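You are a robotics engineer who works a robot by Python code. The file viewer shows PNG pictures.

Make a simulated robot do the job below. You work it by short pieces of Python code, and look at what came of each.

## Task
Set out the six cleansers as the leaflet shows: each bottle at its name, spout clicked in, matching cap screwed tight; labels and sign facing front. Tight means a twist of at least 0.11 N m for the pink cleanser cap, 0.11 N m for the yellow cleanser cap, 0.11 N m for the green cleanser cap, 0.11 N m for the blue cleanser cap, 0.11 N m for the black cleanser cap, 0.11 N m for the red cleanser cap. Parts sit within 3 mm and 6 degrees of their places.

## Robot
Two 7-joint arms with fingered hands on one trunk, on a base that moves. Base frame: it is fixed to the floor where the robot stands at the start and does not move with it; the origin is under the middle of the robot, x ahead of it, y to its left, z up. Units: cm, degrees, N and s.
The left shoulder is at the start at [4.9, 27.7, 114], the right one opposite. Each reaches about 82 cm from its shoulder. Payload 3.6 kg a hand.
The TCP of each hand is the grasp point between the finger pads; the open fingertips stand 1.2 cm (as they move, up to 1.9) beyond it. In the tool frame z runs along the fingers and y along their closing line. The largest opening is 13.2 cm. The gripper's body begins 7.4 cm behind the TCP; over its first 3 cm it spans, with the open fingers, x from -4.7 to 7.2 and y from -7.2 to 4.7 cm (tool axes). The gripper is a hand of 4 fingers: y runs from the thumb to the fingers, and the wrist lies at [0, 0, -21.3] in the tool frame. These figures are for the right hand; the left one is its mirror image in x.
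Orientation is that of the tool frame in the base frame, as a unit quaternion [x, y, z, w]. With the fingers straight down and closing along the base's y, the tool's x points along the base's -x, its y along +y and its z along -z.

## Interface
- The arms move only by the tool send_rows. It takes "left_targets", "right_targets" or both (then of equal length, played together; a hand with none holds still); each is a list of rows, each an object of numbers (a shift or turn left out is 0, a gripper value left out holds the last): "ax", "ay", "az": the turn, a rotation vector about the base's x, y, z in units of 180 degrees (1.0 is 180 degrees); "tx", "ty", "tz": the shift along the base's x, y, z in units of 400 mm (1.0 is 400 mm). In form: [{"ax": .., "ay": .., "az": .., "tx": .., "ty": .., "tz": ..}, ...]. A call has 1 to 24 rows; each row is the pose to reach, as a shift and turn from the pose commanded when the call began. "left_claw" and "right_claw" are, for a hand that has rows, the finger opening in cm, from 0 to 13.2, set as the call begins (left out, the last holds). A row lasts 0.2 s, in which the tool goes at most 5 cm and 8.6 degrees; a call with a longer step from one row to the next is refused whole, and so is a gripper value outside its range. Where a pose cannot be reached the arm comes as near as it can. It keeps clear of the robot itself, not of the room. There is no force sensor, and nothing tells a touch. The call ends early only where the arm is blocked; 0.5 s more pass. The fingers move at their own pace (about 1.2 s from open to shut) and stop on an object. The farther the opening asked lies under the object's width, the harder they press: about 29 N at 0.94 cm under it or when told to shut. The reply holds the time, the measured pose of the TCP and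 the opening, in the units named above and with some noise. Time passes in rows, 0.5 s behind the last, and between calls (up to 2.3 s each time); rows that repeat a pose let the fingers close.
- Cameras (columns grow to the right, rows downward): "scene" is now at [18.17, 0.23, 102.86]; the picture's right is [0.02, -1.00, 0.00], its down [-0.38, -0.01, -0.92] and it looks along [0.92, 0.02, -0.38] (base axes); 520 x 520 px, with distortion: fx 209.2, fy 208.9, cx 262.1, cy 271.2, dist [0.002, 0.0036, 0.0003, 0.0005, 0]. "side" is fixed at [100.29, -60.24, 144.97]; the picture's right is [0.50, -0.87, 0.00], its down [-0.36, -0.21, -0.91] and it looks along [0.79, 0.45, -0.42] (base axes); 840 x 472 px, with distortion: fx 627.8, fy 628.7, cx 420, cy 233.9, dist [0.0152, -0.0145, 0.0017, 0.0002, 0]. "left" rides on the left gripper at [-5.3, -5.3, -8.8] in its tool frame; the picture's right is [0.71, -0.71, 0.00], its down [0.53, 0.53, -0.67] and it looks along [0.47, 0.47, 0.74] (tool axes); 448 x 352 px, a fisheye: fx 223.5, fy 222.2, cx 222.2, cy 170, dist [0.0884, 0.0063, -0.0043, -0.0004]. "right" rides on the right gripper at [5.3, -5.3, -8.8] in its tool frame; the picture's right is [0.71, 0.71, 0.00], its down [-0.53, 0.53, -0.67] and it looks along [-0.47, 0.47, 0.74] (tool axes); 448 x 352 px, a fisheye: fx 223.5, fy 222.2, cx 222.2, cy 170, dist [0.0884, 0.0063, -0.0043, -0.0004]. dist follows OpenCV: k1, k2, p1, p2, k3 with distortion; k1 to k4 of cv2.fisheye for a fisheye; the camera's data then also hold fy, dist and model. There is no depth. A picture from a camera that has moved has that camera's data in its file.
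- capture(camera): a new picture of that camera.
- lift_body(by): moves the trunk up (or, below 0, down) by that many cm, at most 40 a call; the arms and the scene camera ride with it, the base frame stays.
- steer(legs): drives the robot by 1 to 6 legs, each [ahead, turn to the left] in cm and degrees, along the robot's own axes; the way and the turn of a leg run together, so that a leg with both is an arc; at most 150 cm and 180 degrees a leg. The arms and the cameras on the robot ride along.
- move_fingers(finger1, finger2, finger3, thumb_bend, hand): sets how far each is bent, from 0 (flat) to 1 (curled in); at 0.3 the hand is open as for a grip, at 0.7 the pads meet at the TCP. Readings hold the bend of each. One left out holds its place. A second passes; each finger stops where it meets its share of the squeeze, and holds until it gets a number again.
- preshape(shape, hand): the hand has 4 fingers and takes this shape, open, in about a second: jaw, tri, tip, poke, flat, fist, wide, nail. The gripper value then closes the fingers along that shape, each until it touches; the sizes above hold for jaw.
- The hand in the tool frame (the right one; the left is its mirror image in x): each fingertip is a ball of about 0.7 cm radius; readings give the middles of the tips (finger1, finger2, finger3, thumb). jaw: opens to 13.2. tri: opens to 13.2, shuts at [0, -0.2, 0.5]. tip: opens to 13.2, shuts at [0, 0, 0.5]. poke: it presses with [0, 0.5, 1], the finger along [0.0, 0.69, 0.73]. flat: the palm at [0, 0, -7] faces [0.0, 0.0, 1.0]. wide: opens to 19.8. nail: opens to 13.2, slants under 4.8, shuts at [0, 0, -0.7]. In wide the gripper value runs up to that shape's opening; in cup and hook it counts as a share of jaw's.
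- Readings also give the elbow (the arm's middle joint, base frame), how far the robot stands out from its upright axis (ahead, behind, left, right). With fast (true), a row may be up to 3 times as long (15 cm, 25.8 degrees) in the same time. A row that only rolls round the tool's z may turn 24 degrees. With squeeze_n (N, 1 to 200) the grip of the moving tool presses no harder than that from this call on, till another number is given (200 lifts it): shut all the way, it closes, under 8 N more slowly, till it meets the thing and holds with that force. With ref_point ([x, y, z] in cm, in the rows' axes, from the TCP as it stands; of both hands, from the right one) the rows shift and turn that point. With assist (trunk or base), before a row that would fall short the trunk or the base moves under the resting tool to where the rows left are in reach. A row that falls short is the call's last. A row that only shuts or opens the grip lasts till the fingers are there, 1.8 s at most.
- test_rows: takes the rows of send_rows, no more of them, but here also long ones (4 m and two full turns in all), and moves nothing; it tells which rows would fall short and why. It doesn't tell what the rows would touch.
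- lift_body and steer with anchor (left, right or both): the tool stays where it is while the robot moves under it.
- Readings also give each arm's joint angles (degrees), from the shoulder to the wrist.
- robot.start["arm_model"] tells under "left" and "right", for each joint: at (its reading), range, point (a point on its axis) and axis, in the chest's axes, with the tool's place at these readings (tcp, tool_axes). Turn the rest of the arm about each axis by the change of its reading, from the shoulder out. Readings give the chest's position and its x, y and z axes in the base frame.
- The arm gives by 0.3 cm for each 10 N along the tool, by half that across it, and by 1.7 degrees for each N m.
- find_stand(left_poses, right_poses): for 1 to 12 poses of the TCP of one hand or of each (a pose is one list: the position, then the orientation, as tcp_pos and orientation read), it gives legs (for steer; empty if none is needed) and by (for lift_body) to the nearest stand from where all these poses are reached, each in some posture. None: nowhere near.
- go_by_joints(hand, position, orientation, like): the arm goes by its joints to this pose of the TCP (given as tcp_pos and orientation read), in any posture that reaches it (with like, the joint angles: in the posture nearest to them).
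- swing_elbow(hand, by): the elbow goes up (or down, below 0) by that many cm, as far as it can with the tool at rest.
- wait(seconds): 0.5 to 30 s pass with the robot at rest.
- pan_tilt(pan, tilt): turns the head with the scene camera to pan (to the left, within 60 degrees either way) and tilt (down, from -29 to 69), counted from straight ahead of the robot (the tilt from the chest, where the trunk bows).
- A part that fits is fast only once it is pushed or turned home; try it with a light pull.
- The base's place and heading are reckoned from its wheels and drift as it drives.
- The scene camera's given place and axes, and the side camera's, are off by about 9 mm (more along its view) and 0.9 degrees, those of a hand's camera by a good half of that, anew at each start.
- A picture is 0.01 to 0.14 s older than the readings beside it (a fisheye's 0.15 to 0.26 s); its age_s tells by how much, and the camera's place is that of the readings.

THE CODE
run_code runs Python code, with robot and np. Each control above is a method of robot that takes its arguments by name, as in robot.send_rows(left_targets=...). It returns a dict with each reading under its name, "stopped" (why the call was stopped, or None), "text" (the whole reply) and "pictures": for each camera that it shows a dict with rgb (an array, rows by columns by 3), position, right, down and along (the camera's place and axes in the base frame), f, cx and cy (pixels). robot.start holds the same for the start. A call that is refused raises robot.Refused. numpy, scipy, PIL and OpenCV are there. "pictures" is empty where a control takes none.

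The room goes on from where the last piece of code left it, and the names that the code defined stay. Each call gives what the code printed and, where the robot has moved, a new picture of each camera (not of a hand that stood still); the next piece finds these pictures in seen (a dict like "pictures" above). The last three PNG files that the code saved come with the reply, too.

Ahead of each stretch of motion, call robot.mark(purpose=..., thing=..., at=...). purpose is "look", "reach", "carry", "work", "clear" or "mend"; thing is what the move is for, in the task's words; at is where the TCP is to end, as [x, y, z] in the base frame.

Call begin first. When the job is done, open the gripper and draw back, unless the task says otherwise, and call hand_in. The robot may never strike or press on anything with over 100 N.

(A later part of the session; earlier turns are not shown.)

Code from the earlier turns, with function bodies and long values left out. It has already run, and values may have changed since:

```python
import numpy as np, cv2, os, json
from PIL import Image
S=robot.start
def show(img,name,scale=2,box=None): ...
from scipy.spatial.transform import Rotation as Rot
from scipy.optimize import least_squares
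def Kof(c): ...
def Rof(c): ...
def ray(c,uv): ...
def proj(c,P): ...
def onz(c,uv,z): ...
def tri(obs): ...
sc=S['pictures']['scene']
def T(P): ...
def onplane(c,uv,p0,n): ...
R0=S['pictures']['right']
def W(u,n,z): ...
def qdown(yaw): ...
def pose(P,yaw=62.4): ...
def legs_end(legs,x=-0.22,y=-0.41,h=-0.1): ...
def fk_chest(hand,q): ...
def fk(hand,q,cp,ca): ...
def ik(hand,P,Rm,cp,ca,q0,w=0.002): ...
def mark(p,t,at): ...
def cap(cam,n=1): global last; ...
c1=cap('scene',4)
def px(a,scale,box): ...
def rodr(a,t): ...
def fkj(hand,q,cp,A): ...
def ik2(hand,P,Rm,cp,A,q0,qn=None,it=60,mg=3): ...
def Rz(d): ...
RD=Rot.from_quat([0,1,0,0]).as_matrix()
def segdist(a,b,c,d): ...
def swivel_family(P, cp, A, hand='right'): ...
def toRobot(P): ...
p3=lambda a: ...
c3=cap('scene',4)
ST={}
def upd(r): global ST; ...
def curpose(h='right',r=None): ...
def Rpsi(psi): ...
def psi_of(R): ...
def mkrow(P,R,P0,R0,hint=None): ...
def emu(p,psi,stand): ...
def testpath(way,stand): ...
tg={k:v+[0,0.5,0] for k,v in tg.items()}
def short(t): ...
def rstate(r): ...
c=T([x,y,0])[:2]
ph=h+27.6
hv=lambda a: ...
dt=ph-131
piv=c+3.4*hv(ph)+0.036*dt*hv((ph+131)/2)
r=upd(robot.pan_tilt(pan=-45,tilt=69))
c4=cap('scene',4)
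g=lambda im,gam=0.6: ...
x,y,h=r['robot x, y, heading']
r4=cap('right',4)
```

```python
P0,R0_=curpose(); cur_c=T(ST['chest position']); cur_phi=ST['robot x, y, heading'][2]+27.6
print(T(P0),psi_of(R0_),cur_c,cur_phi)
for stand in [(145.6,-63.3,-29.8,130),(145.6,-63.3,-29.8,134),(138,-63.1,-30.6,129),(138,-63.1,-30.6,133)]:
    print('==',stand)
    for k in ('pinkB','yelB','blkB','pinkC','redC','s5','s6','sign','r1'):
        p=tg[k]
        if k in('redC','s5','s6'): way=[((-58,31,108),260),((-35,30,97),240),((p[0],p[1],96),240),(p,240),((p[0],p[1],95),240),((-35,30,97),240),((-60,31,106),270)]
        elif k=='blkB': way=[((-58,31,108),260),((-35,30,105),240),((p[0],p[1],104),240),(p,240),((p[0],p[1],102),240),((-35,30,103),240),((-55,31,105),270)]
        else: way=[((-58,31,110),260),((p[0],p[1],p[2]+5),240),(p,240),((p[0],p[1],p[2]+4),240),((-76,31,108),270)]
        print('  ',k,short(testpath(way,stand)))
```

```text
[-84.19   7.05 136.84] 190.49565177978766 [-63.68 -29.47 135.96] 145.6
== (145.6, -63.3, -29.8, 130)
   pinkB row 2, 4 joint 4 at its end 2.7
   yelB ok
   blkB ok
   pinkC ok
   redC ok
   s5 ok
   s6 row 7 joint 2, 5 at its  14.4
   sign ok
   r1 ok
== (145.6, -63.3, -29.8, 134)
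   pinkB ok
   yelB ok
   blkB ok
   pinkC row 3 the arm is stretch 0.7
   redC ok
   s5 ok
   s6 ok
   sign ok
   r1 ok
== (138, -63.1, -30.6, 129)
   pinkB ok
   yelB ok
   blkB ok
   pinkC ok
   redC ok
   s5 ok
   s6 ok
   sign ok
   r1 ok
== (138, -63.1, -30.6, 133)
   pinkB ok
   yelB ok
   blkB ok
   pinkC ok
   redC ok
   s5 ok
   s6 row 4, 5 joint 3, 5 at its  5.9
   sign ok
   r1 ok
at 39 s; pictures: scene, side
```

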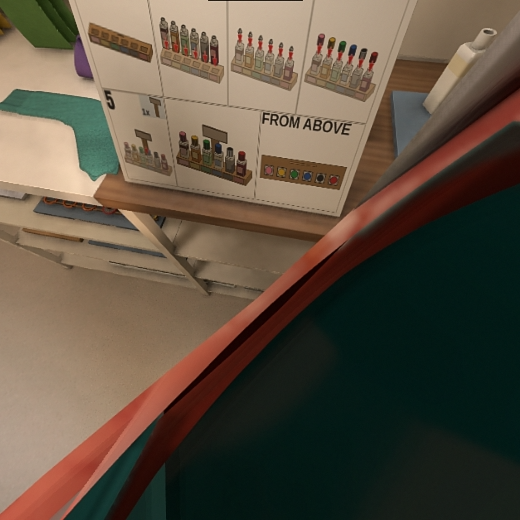

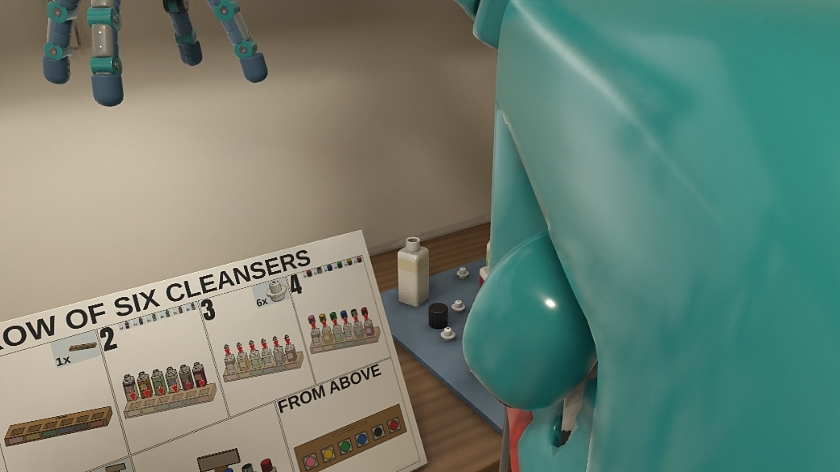

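```python
from scipy.interpolate import CubicSpline, PchipInterpolator
RT=Rz(27.6)   # base -> table rotation
def camT(c):
    d=dict(c); d['position']=T(c['position'])
    for k in ('right','down','along'): d[k]=RT@np.array(c[k],float)
    return d
def RP(psi,tilt=0,tdir=0):
    # fingers down; camera looks toward psi; tilt: fingers lean outward toward direction tdir
    ax=np.array([np.sin(np.radians(tdir)),-np.cos(np.radians(tdir)),0])
    return Rot.from_rotvec(ax*np.radians(tilt)).as_matrix()@Rz(psi-45)@RD
def meas(r=None):
    r=r or ST; return T(r['right_tcp_pos']),RT@Rot.from_quat(r['right_orientation']).as_matrix()
def psiT(R): v=R@np.array([-1,1,0.]); return np.degrees(np.arctan2(v[1],v[0]))%360
_p,_R=meas()
CMD={'P':_p,'R':_R,'psi':psiT(_R),'tv':Rot.from_matrix(_R@RP(psiT(_R)).T).as_rotvec()}
def Rfull(psi,tv): return Rot.from_rotvec(tv).as_matrix()@Rz(psi-45)@RD
def tvec(tilt,tdir): return np.array([np.sin(np.radians(tdir)),-np.cos(np.radians(tdir)),0])*np.radians(tilt)
def plan(way,v=3.5,w=8.2,ease=True,nmin=1):
    X=[np.r_[CMD['P'],CMD['psi'],CMD['tv']]]
    for x in way:
        x=list(x); psi=x[3] if len(x)>3 and x[3] is not None else X[-1][3]
        tv=np.array(x[4],float) if len(x)>4 else np.zeros(3)
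        X.append(np.r_[x[:3],psi,tv])
    X=np.array(X)
    cost=lambda D:np.maximum(np.linalg.norm(D[:,:3],axis=1)/v,np.hypot(D[:,3],np.degrees(np.linalg.norm(D[:,4:],axis=1)))/w)
    s=np.r_[0,np.cumsum(np.maximum(cost(np.diff(X,axis=0)),1e-3))]
    f=PchipInterpolator(s,X) if len(X)>2 else (lambda t:X[0]+np.outer(t/s[-1],X[1]-X[0]))
    Y=f(np.linspace(0,s[-1],400)); c=np.r_[0,np.cumsum(np.maximum(cost(np.diff(Y,axis=0)),1e-9))]; L=c[-1]
    for n in range(nmin,200):
        wts=np.ones(n)
        if ease and n>=3: wts[0]=0.55; wts[-1]=0.4
        if ease and n>=6: wts[-2]=0.75; wts[1]=0.9
        if wts.sum()>=L: break
    t=np.cumsum(wts)/wts.sum()*L
    return np.array([np.interp(t,c,Y[:,i]) for i in range(7)]).T
def torows(Y):
    rows=[]; h=np.zeros(3)
    for y in Y:
        row,h=mkrow(RT.T@y[:3],RT.T@Rfull(y[3],y[4:]),RT.T@CMD['P'],RT.T@CMD['R'],h); rows.append(row)
    return rows
def dry(way,**k):
    Y=plan(way,**k); Y=Y[np.unique(np.linspace(0,len(Y)-1,min(24,len(Y))).round().astype(int))]
    return robot.test_rows(right_targets=torows(Y))['text'].split('\n')[0]
def info(r=None):
    r=r or ST; p,R=meas(r); e=np.degrees(Rot.from_matrix(R@CMD['R'].T).as_rotvec())
    print('t',r['t'],'tcp',p,'psi %.1f'%psiT(R),'err',p-CMD['P'],e.round(1),'w',r['right_width'],'elbow',T(r['right_elbow']).round(),'q',np.round(r['right_joint angles']).astype(int).tolist(),r['stopped'] or '')
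LOG=[]
def send(Y,claw=None,quiet=False,**k):
    for i in range(0,len(Y),24):
        y=Y[i:i+24]; kw=dict(k)
        if claw is not None and i==0: kw['right_claw']=float(claw)
        r=upd(robot.send_rows(right_targets=torows(y),**kw)); y=y[-1]
        CMD.update(P=y[:3].copy(),psi=y[3],tv=y[4:].copy(),R=Rfull(y[3],y[4:]))
        LOG.append((dict(CMD),{a:b for a,b in r.items() if a!='pictures'}))
        if r['stopped']:
            info(); p,R=meas(); ps=CMD['psi']+((psiT(R)-CMD['psi']+180)%360-180)
            CMD.update(P=p,R=R,psi=ps,tv=Rot.from_matrix(R@RP(ps).T).as_rotvec()); print(r['text'].split('\n')[-1]); raise RuntimeError(r['stopped'])
    if not quiet: info()
    return r
def go(way,claw=None,v=3.5,w=8.2,ease=True,nmin=1,test=True,**k):
    if test:
        t=dry(way,v=v,w=w,ease=ease,nmin=nmin)
        if not t.startswith('every'): raise RuntimeError(t)
    return send(plan(way,v,w,ease,nmin),claw,**k)
def grip(claw,**k): return send(np.r_[CMD['P'],CMD['psi'],CMD['tv']][None],claw,**k)
V={}
def view(name,n=3):
    c=camT(cap('right',n)); c['st']={a:b for a,b in ST.items() if a!='pictures'}; c['cmd']=dict(CMD); V[name]=c; return c
def mk(p,t,at): mark(p,t,W(*at[:3]))
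print(CMD)
show(c3,'a.png',3,(0,0,440,170))
print('strip end',[T(x) if i==0 else x for i,x in enumerate(tri([(c1,(288,102)),(c3,(360,88)),(sc,(298,123))]))])
for z in (144,145,146): print(z,T(onz(c3,[(100,33),(300,62),(400,78)],z)))
```

```text
{'P': array([-84.19,   7.05, 136.84]), 'R': array([[ 0.82, -0.57, -0.  ],
       [-0.57, -0.82, -0.  ],
       [ 0.  ,  0.  , -1.  ]]), 'psi': np.float64(190.49565177978764), 'tv': array([-0.,  0.,  0.])}
strip end [array([-20.22,  37.06, 144.31]), [1.9, 2.8, 0.7]]
144 [[-68.81  33.99 144.  ]
 [-38.8   30.83 144.  ]
 [-16.23  29.67 144.  ]]
145 [[-69.18  36.62 145.  ]
 [-37.46  33.28 145.  ]
 [-13.6   32.05 145.  ]]
146 [[-69.55  39.25 146.  ]
 [-36.12  35.73 146.  ]
 [-10.98  34.44 146.  ]]
at 39 s; pictures: a.png
```

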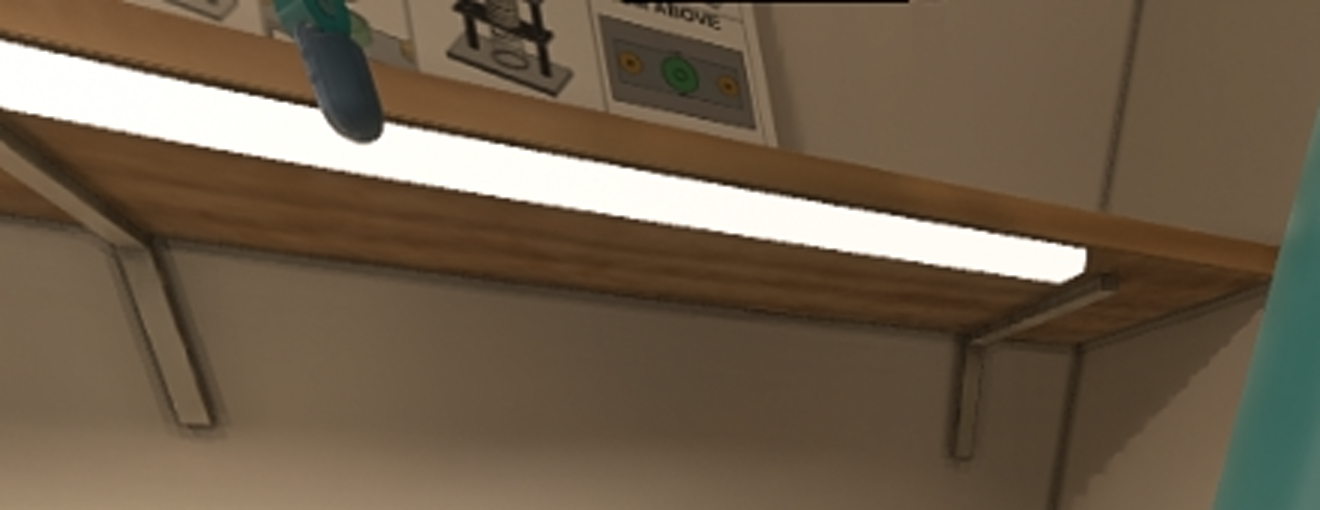

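```python
mk('reach','pink cleanser bottle',(-44,16.7,98.8))
upd(robot.pan_tilt(pan=-50,tilt=22))
go([(-66,16,128,192),(-54,26,118,190),(-53,31,110,186)],claw=9)
v=view('a1'); show(v,'a.png',3)
```

```text
t 45.3 tcp [-52.94  30.68 110.15] psi 186.1 err [ 0.06 -0.32  0.15] [ 0.2 -0.1  0.1] w 8.78 elbow [-32.  18. 148.] q [62, 118, -94, 119, -82, 56, 105]
at 45 s; pictures: scene, right, side, a.png
```

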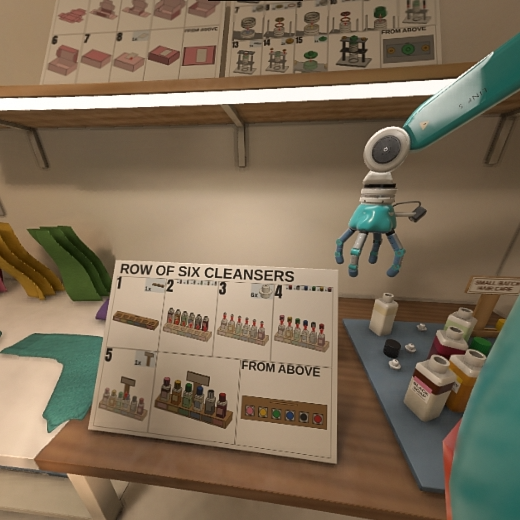

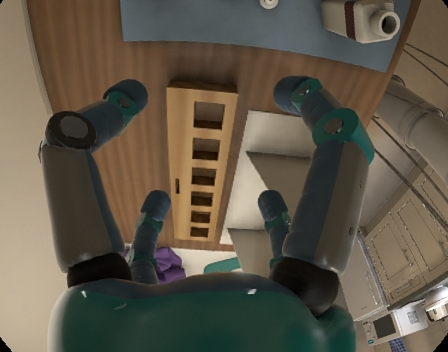

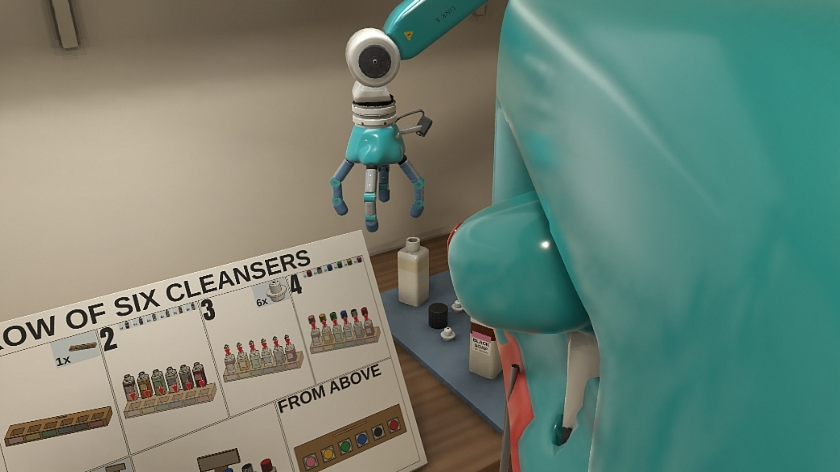

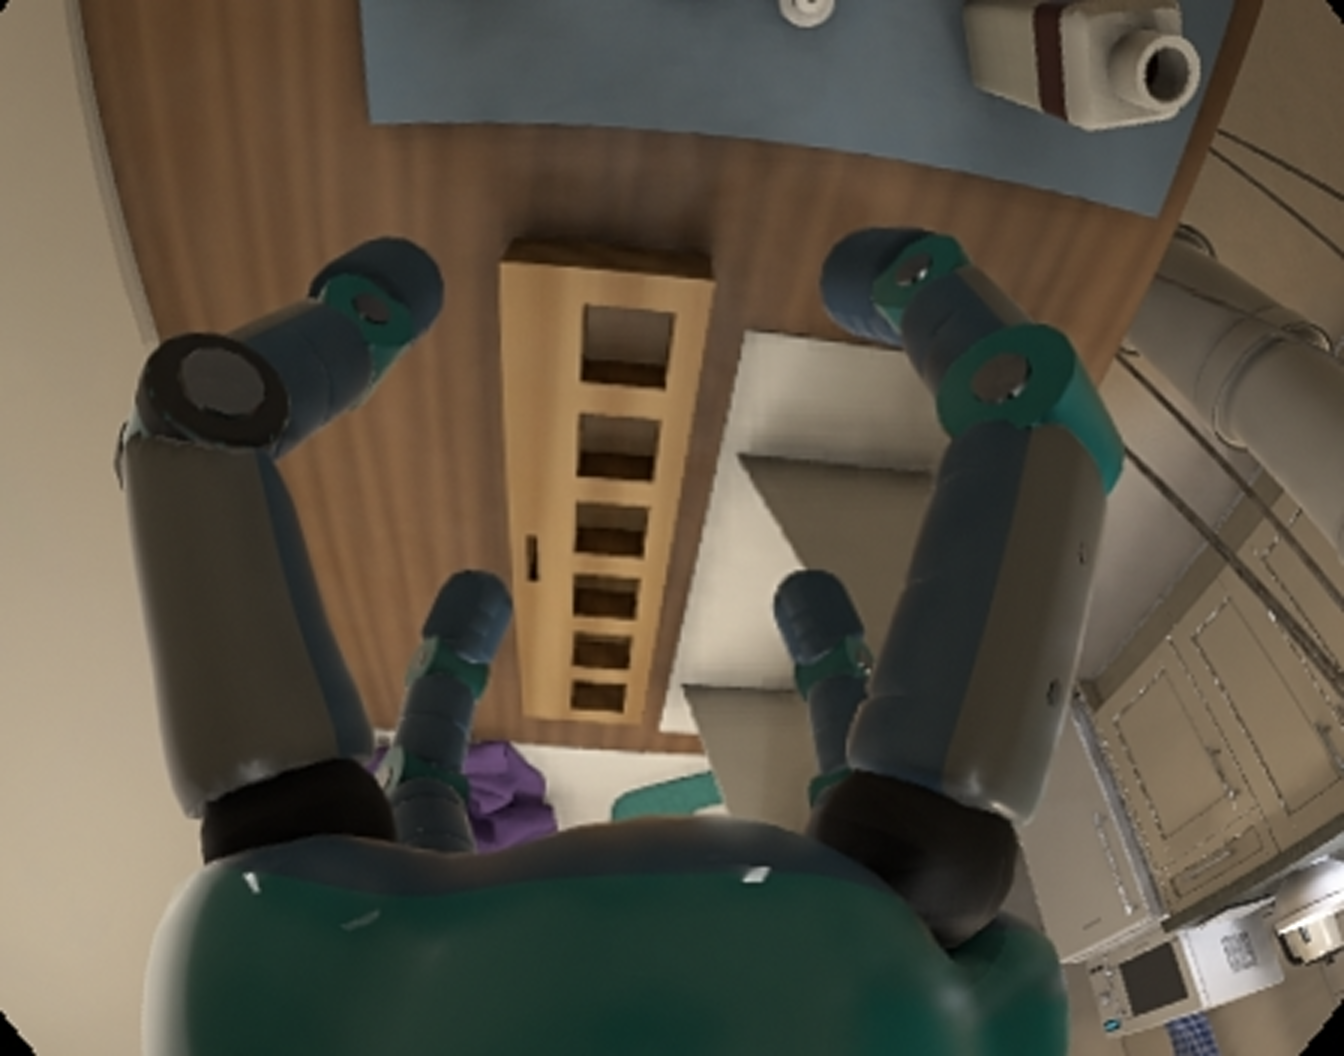

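```python
print(T(onz(V['a1'],p3((1163,73)),99.5)) if False else onz(V['a1'],p3((1163,73)),99.5))
go([(-44.3,17.2,105,186)],claw=5.5)
v=view('a2'); show(v,'a.png',3); print(ST['right_fingertips'],ST['right_bend'])
```

```text
[-44.12  17.    99.5 ]
t 47.2 tcp [-44.23  16.8  105.24] psi 186.1 err [ 0.07 -0.4   0.24] [ 0.2 -0.1  0.1] w 5.44 elbow [-28.  13. 151.] q [54, 131, -114, 143, -115, 36, 124] 
[[3.33, 0.01, 0.52], [0.05, 3.46, 0.45], [-3.44, -0.02, 0.54], [0.0, -3.41, 0.46]] [0.54, 0.54, 0.54, 0.53]
at 47 s; pictures: scene, right, side, a.png
```

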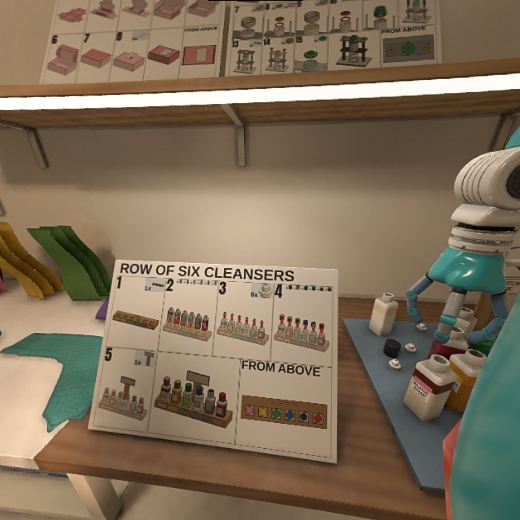

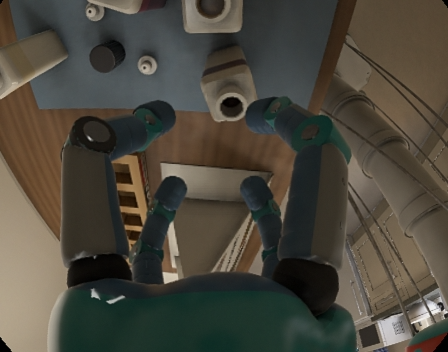

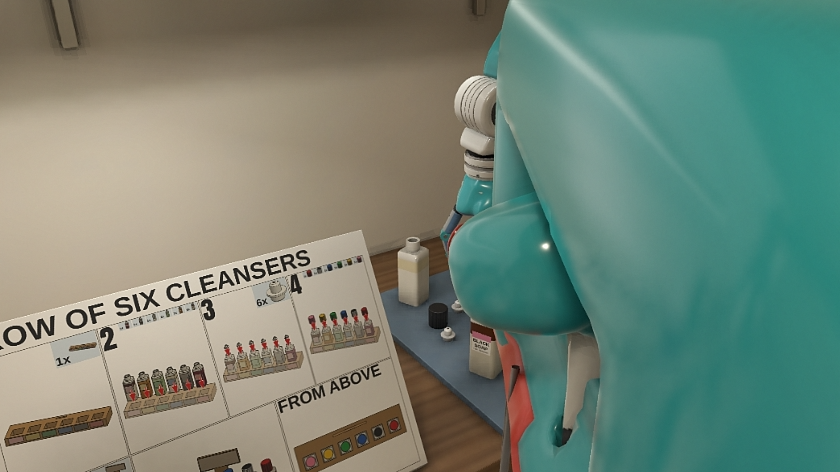

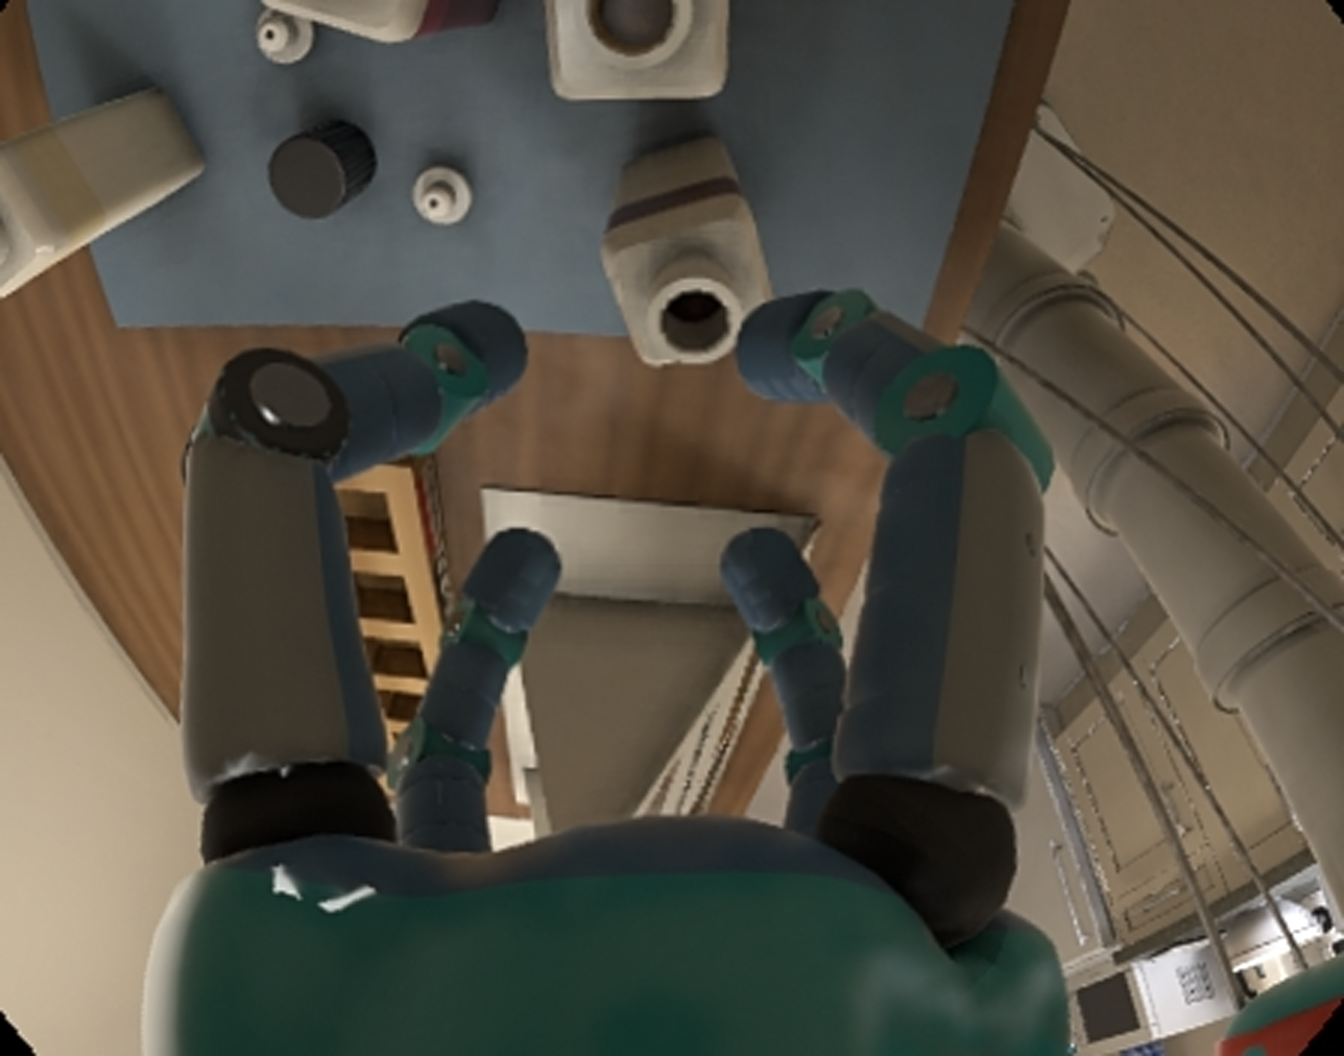

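```python
# given mount in tool frame, averaged
Ms=[]
for nm in ('a1','a2'):
    c=V[nm]; p,R=meas(c['st']); Ms.append((R.T@(c['position']-p),Rof(c)@R)); print(Ms[-1][0].round(3),np.round(Ms[-1][1],4).tolist())
p,R=curpose('right',S); print(R.T@(R0['position']-p))
```

```text
[ 5.45 -5.3  -8.93] [[0.7072, 0.707, -0.0015], [-0.5263, 0.525, -0.6688], [-0.4722, 0.4736, 0.7434]]
[ 5.42 -5.33 -8.74] [[0.706, 0.7082, -0.003], [-0.5279, 0.5235, -0.6688], [-0.4721, 0.4738, 0.7434]]
[ 5.47 -5.39 -8.74]
at 47 s; pictures: none, as the robot has not moved
```

```python
def orth(R):
    u,s,vt=np.linalg.svd(R); return u@vt
M0R=orth(np.mean([m[1] for m in Ms],0)); M0p=np.array([5.3,-5.3,-8.8])
def toolcam(d=np.zeros(6),base=None):
    c=dict(base or V['a1']); Rr=Rot.from_rotvec(np.radians(d[3:])).as_matrix()@M0R
    c['position']=M0p+d[:3]; c['right'],c['down'],c['along']=Rr; return c
def circ(c,P,r,n=40):
    d=P-c['position']; D=np.linalg.norm(d); d/=D; a=np.cross(d,[0,0,1.]); a/=np.linalg.norm(a); b=np.cross(d,a); t=np.linspace(0,2*np.pi,n)
    return proj(c,P+r*(np.outer(np.cos(t),a)+np.outer(np.sin(t),b)))
def overlay(img,name,curves,scale=4,box=None,gam=1.0,pts=None):
    if isinstance(img,dict): img=img['rgb']
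    box=box or (0,0,img.shape[1],img.shape[0]); x0,y0,x1,y1=[int(b) for b in box]; x0=max(x0,0); y0=max(y0,0)
    im=cv2.resize(np.ascontiguousarray(g(img[y0:y1,x0:x1],gam)),None,fx=scale,fy=scale,interpolation=cv2.INTER_CUBIC)
    cols=[(255,0,0),(0,255,0),(0,200,255),(255,255,0),(255,0,255)]
    for cu in curves:
        col=cols[0]
        if isinstance(cu,tuple): cu,k=cu; col=cols[k]
        q=((np.array(cu)-[x0,y0]+0.5)*scale-0.5)*16
        cv2.polylines(im,[q.round().astype(np.int32)],False,col,1,cv2.LINE_AA,4)
    if pts is not None:
        for q in pts: q=((np.array(q)-[x0,y0]+0.5)*scale-0.5).round().astype(int); cv2.circle(im,tuple(map(int,q)),2,(0,255,0),-1)
    if name: Image.fromarray(im).save(name)
    return im
def tips(wd): r=wd/2+0.7; return np.array([[r,0,.5],[0,r,.5],[-r,0,.5],[0,-r,.5]])
tc=toolcam()
for nm,im,wd in [('a',r4['rgb'],13.18),('b',V['a1']['rgb'],8.78),('c',V['a2']['rgb'],5.44)]:
    overlay(im,nm+'.png',[circ(tc,P,0.75) for P in tips(wd)],5,(55,40,375,240),0.7)
```

```text
at 47 s; pictures: a.png, b.png, c.png
```

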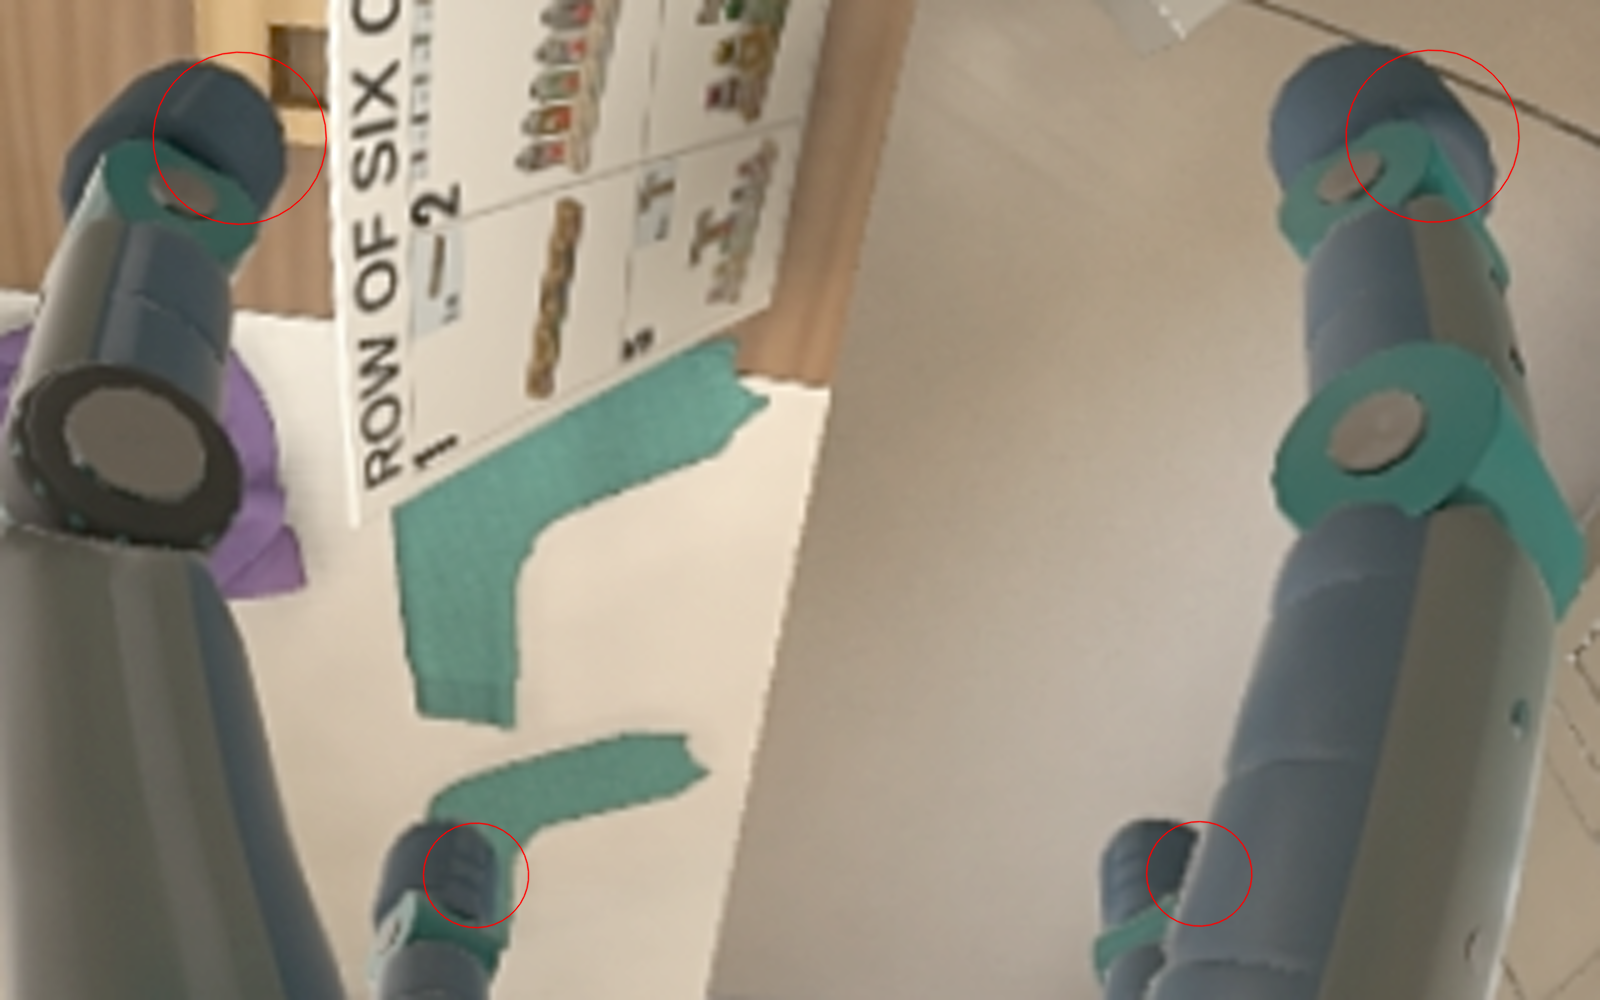

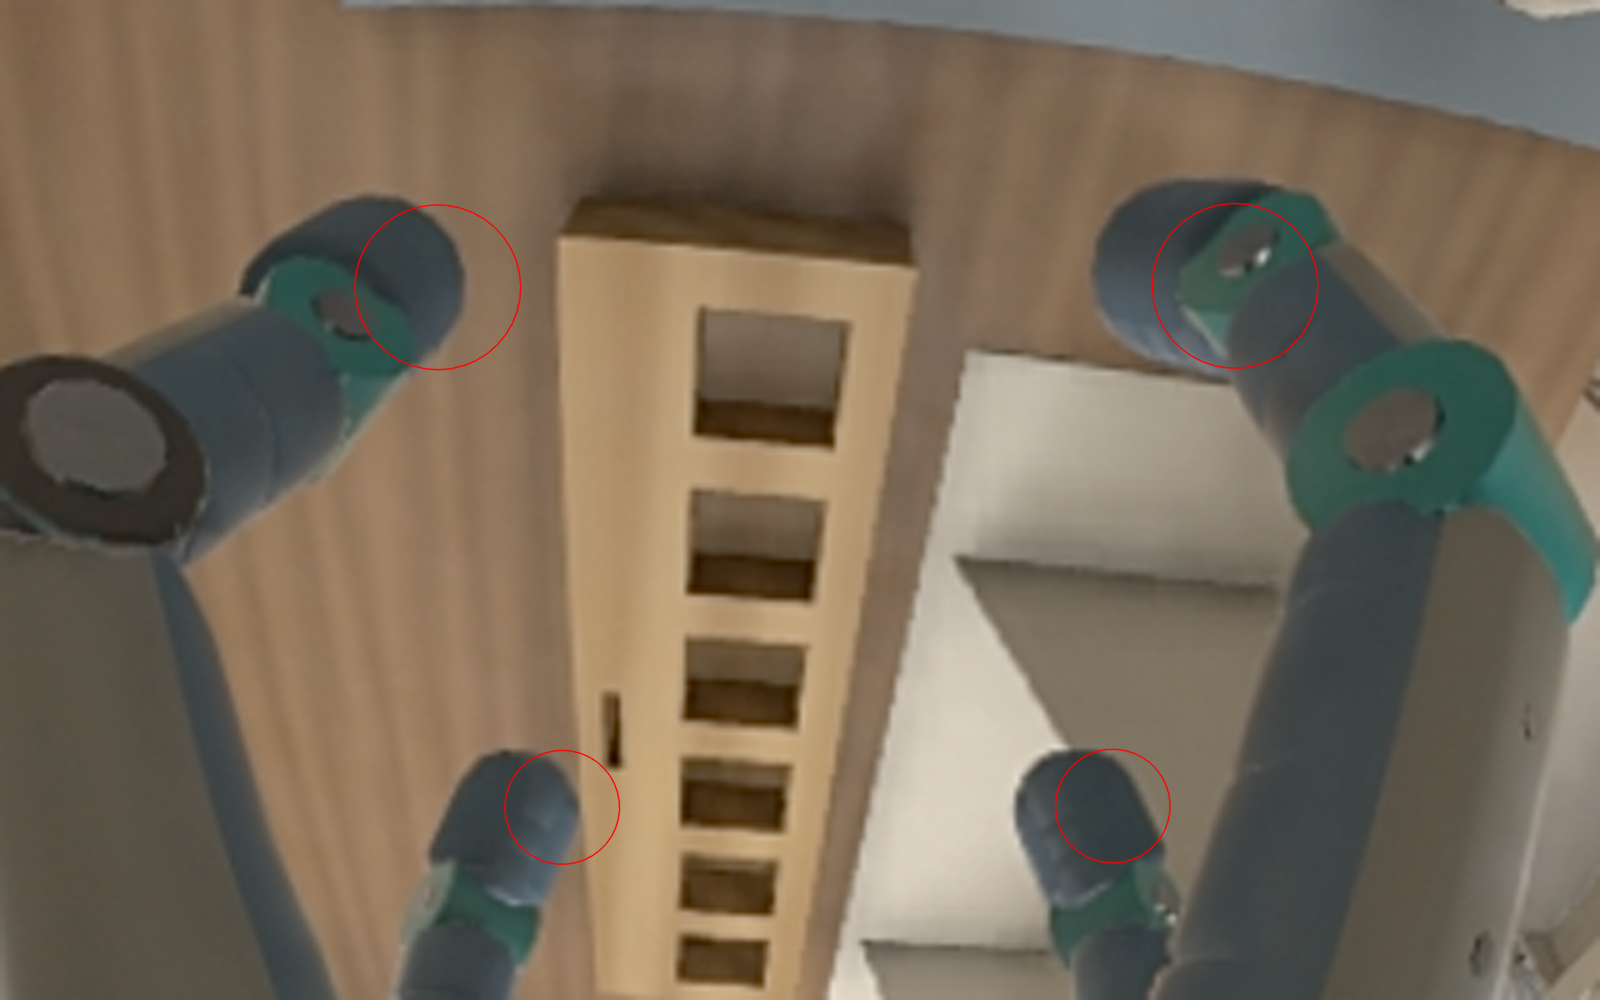

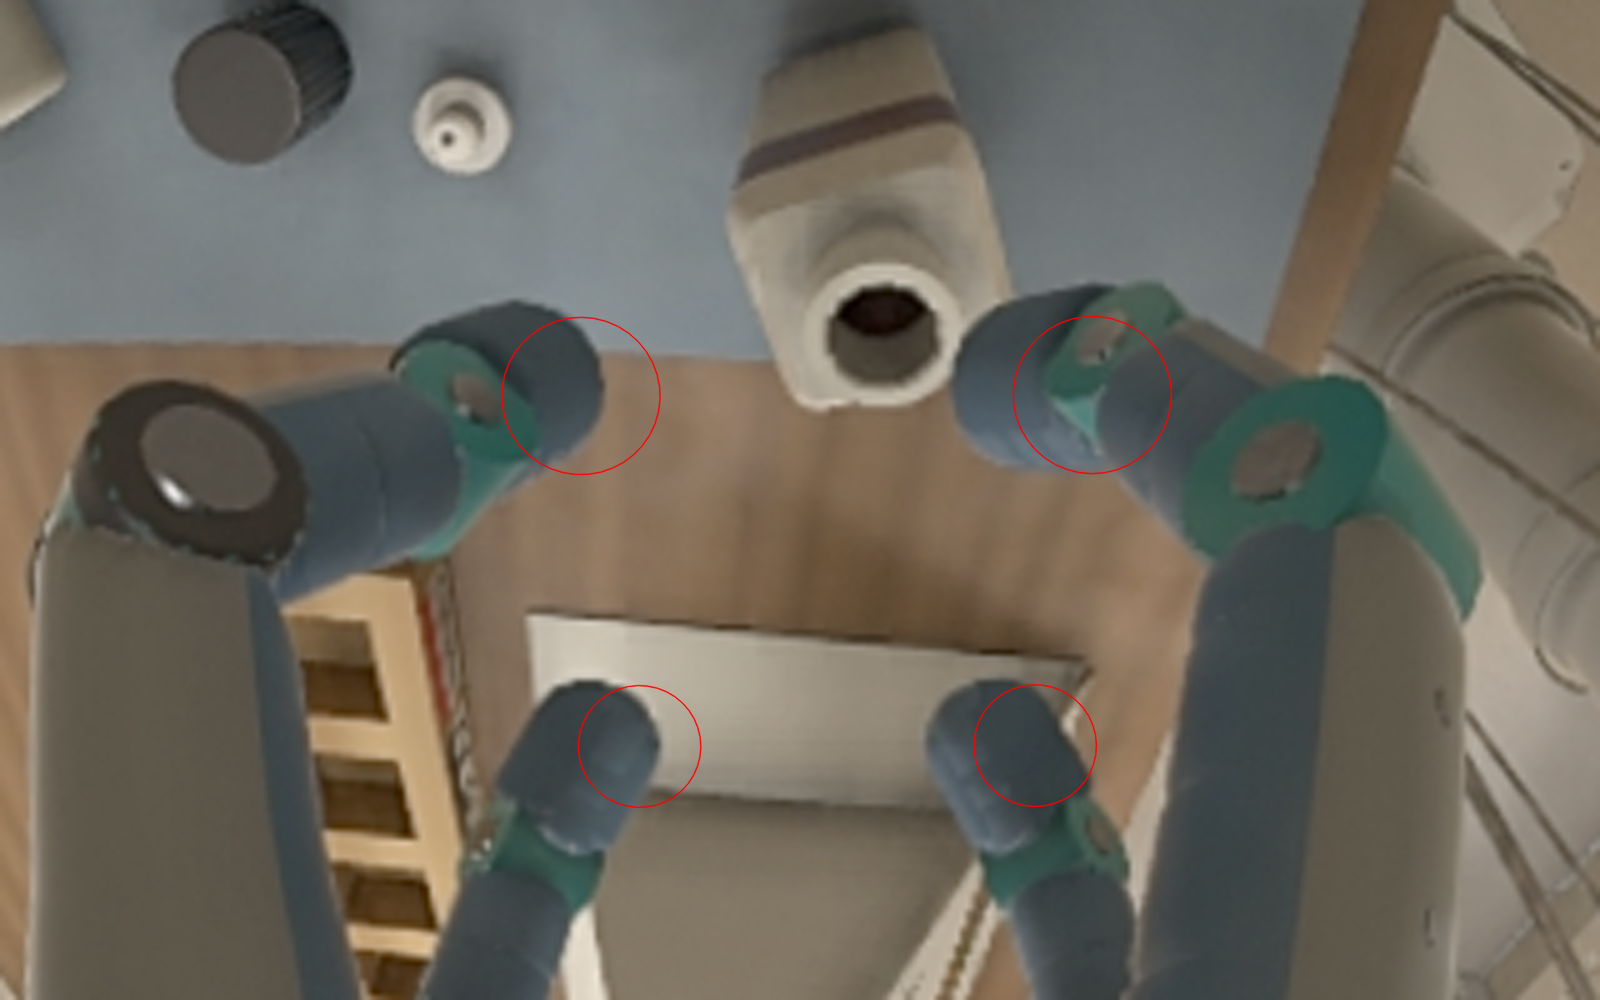

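```python
from scipy.ndimage import map_coordinates, gaussian_filter
SIL=[(13.18,r4['rgb'],{3:[(200,60),(240,68),(272,100),(287,155),(275,205)],0:[(1272,150),(1277,100),(1305,62),(1360,43),(1410,50)],2:[(420,827),(455,820),(485,835),(497,870)],1:[(1100,870),(1110,838),(1150,819),(1180,822)]}),
(8.78,V['a1']['rgb'],{3:[(375,194),(420,203),(452,238),(464,280),(455,320)],0:[(1160,181),(1120,200),(1097,240),(1093,275),(1105,315),(1135,350)],2:[(490,755),(520,750),(555,765),(577,800),(577,830)],1:[(1016,810),(1022,778),(1050,755),(1085,749),(1115,758)]}),
(5.44,V['a2']['rgb'],{3:[(520,301),(565,312),(595,345),(604,385),(595,420)],0:[(1000,300),(968,330),(953,375),(960,420),(985,452)],2:[(560,686),(595,680),(632,695),(655,725),(658,755)],1:[(927,755),(932,715),(960,688),(1000,678),(1030,685)]})]
def silres(d,rad,dr=0):
    c=toolcam(d); out=[]
    for wd,im,D in SIL:
        tp=tips(wd+2*dr)
        for k,pts in D.items():
            rr=ray(c,px(pts,5,(55,40))); v=tp[k]-c['position']; dist=np.linalg.norm(np.cross(rr,v),axis=1)
            out+=list((dist-rad)/np.linalg.norm(v)*223)
    return np.array(out)
s=least_squares(lambda x:np.r_[silres(x[:6],x[6]),x[:3]/0.5,x[3:6]/0.4,(x[6]-.75)/.1],np.r_[np.zeros(6),.75]); print(s.x,np.std(s.fun[:-7]))
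s2=least_squares(lambda x:np.r_[silres(x[:6],x[6],x[7]),x[:3]/0.5,x[3:6]/0.4,(x[6]-.75)/.1],np.r_[np.zeros(6),.75,0]); print(s2.x,np.std(s2.fun[:-7]))
print(np.sqrt(np.diag(np.linalg.inv(s.jac.T@s.jac))))
show(g(V['a1']['rgb'],.8),'a.png',6,(110,0,410,250)); show(g(V['a2']['rgb'],.8),'b.png',6,(30,0,300,200))
```

```text
[ 0.28  0.48 -0.25 -0.89 -0.06 -0.13  0.77] 1.0279566294993305
[ 0.53  0.24 -0.5  -0.52 -0.1  -0.13  0.84  0.24] 0.7947254398357764
[0.05 0.05 0.06 0.24 0.26 0.16 0.01]
at 47 s; pictures: a.png, b.png
```

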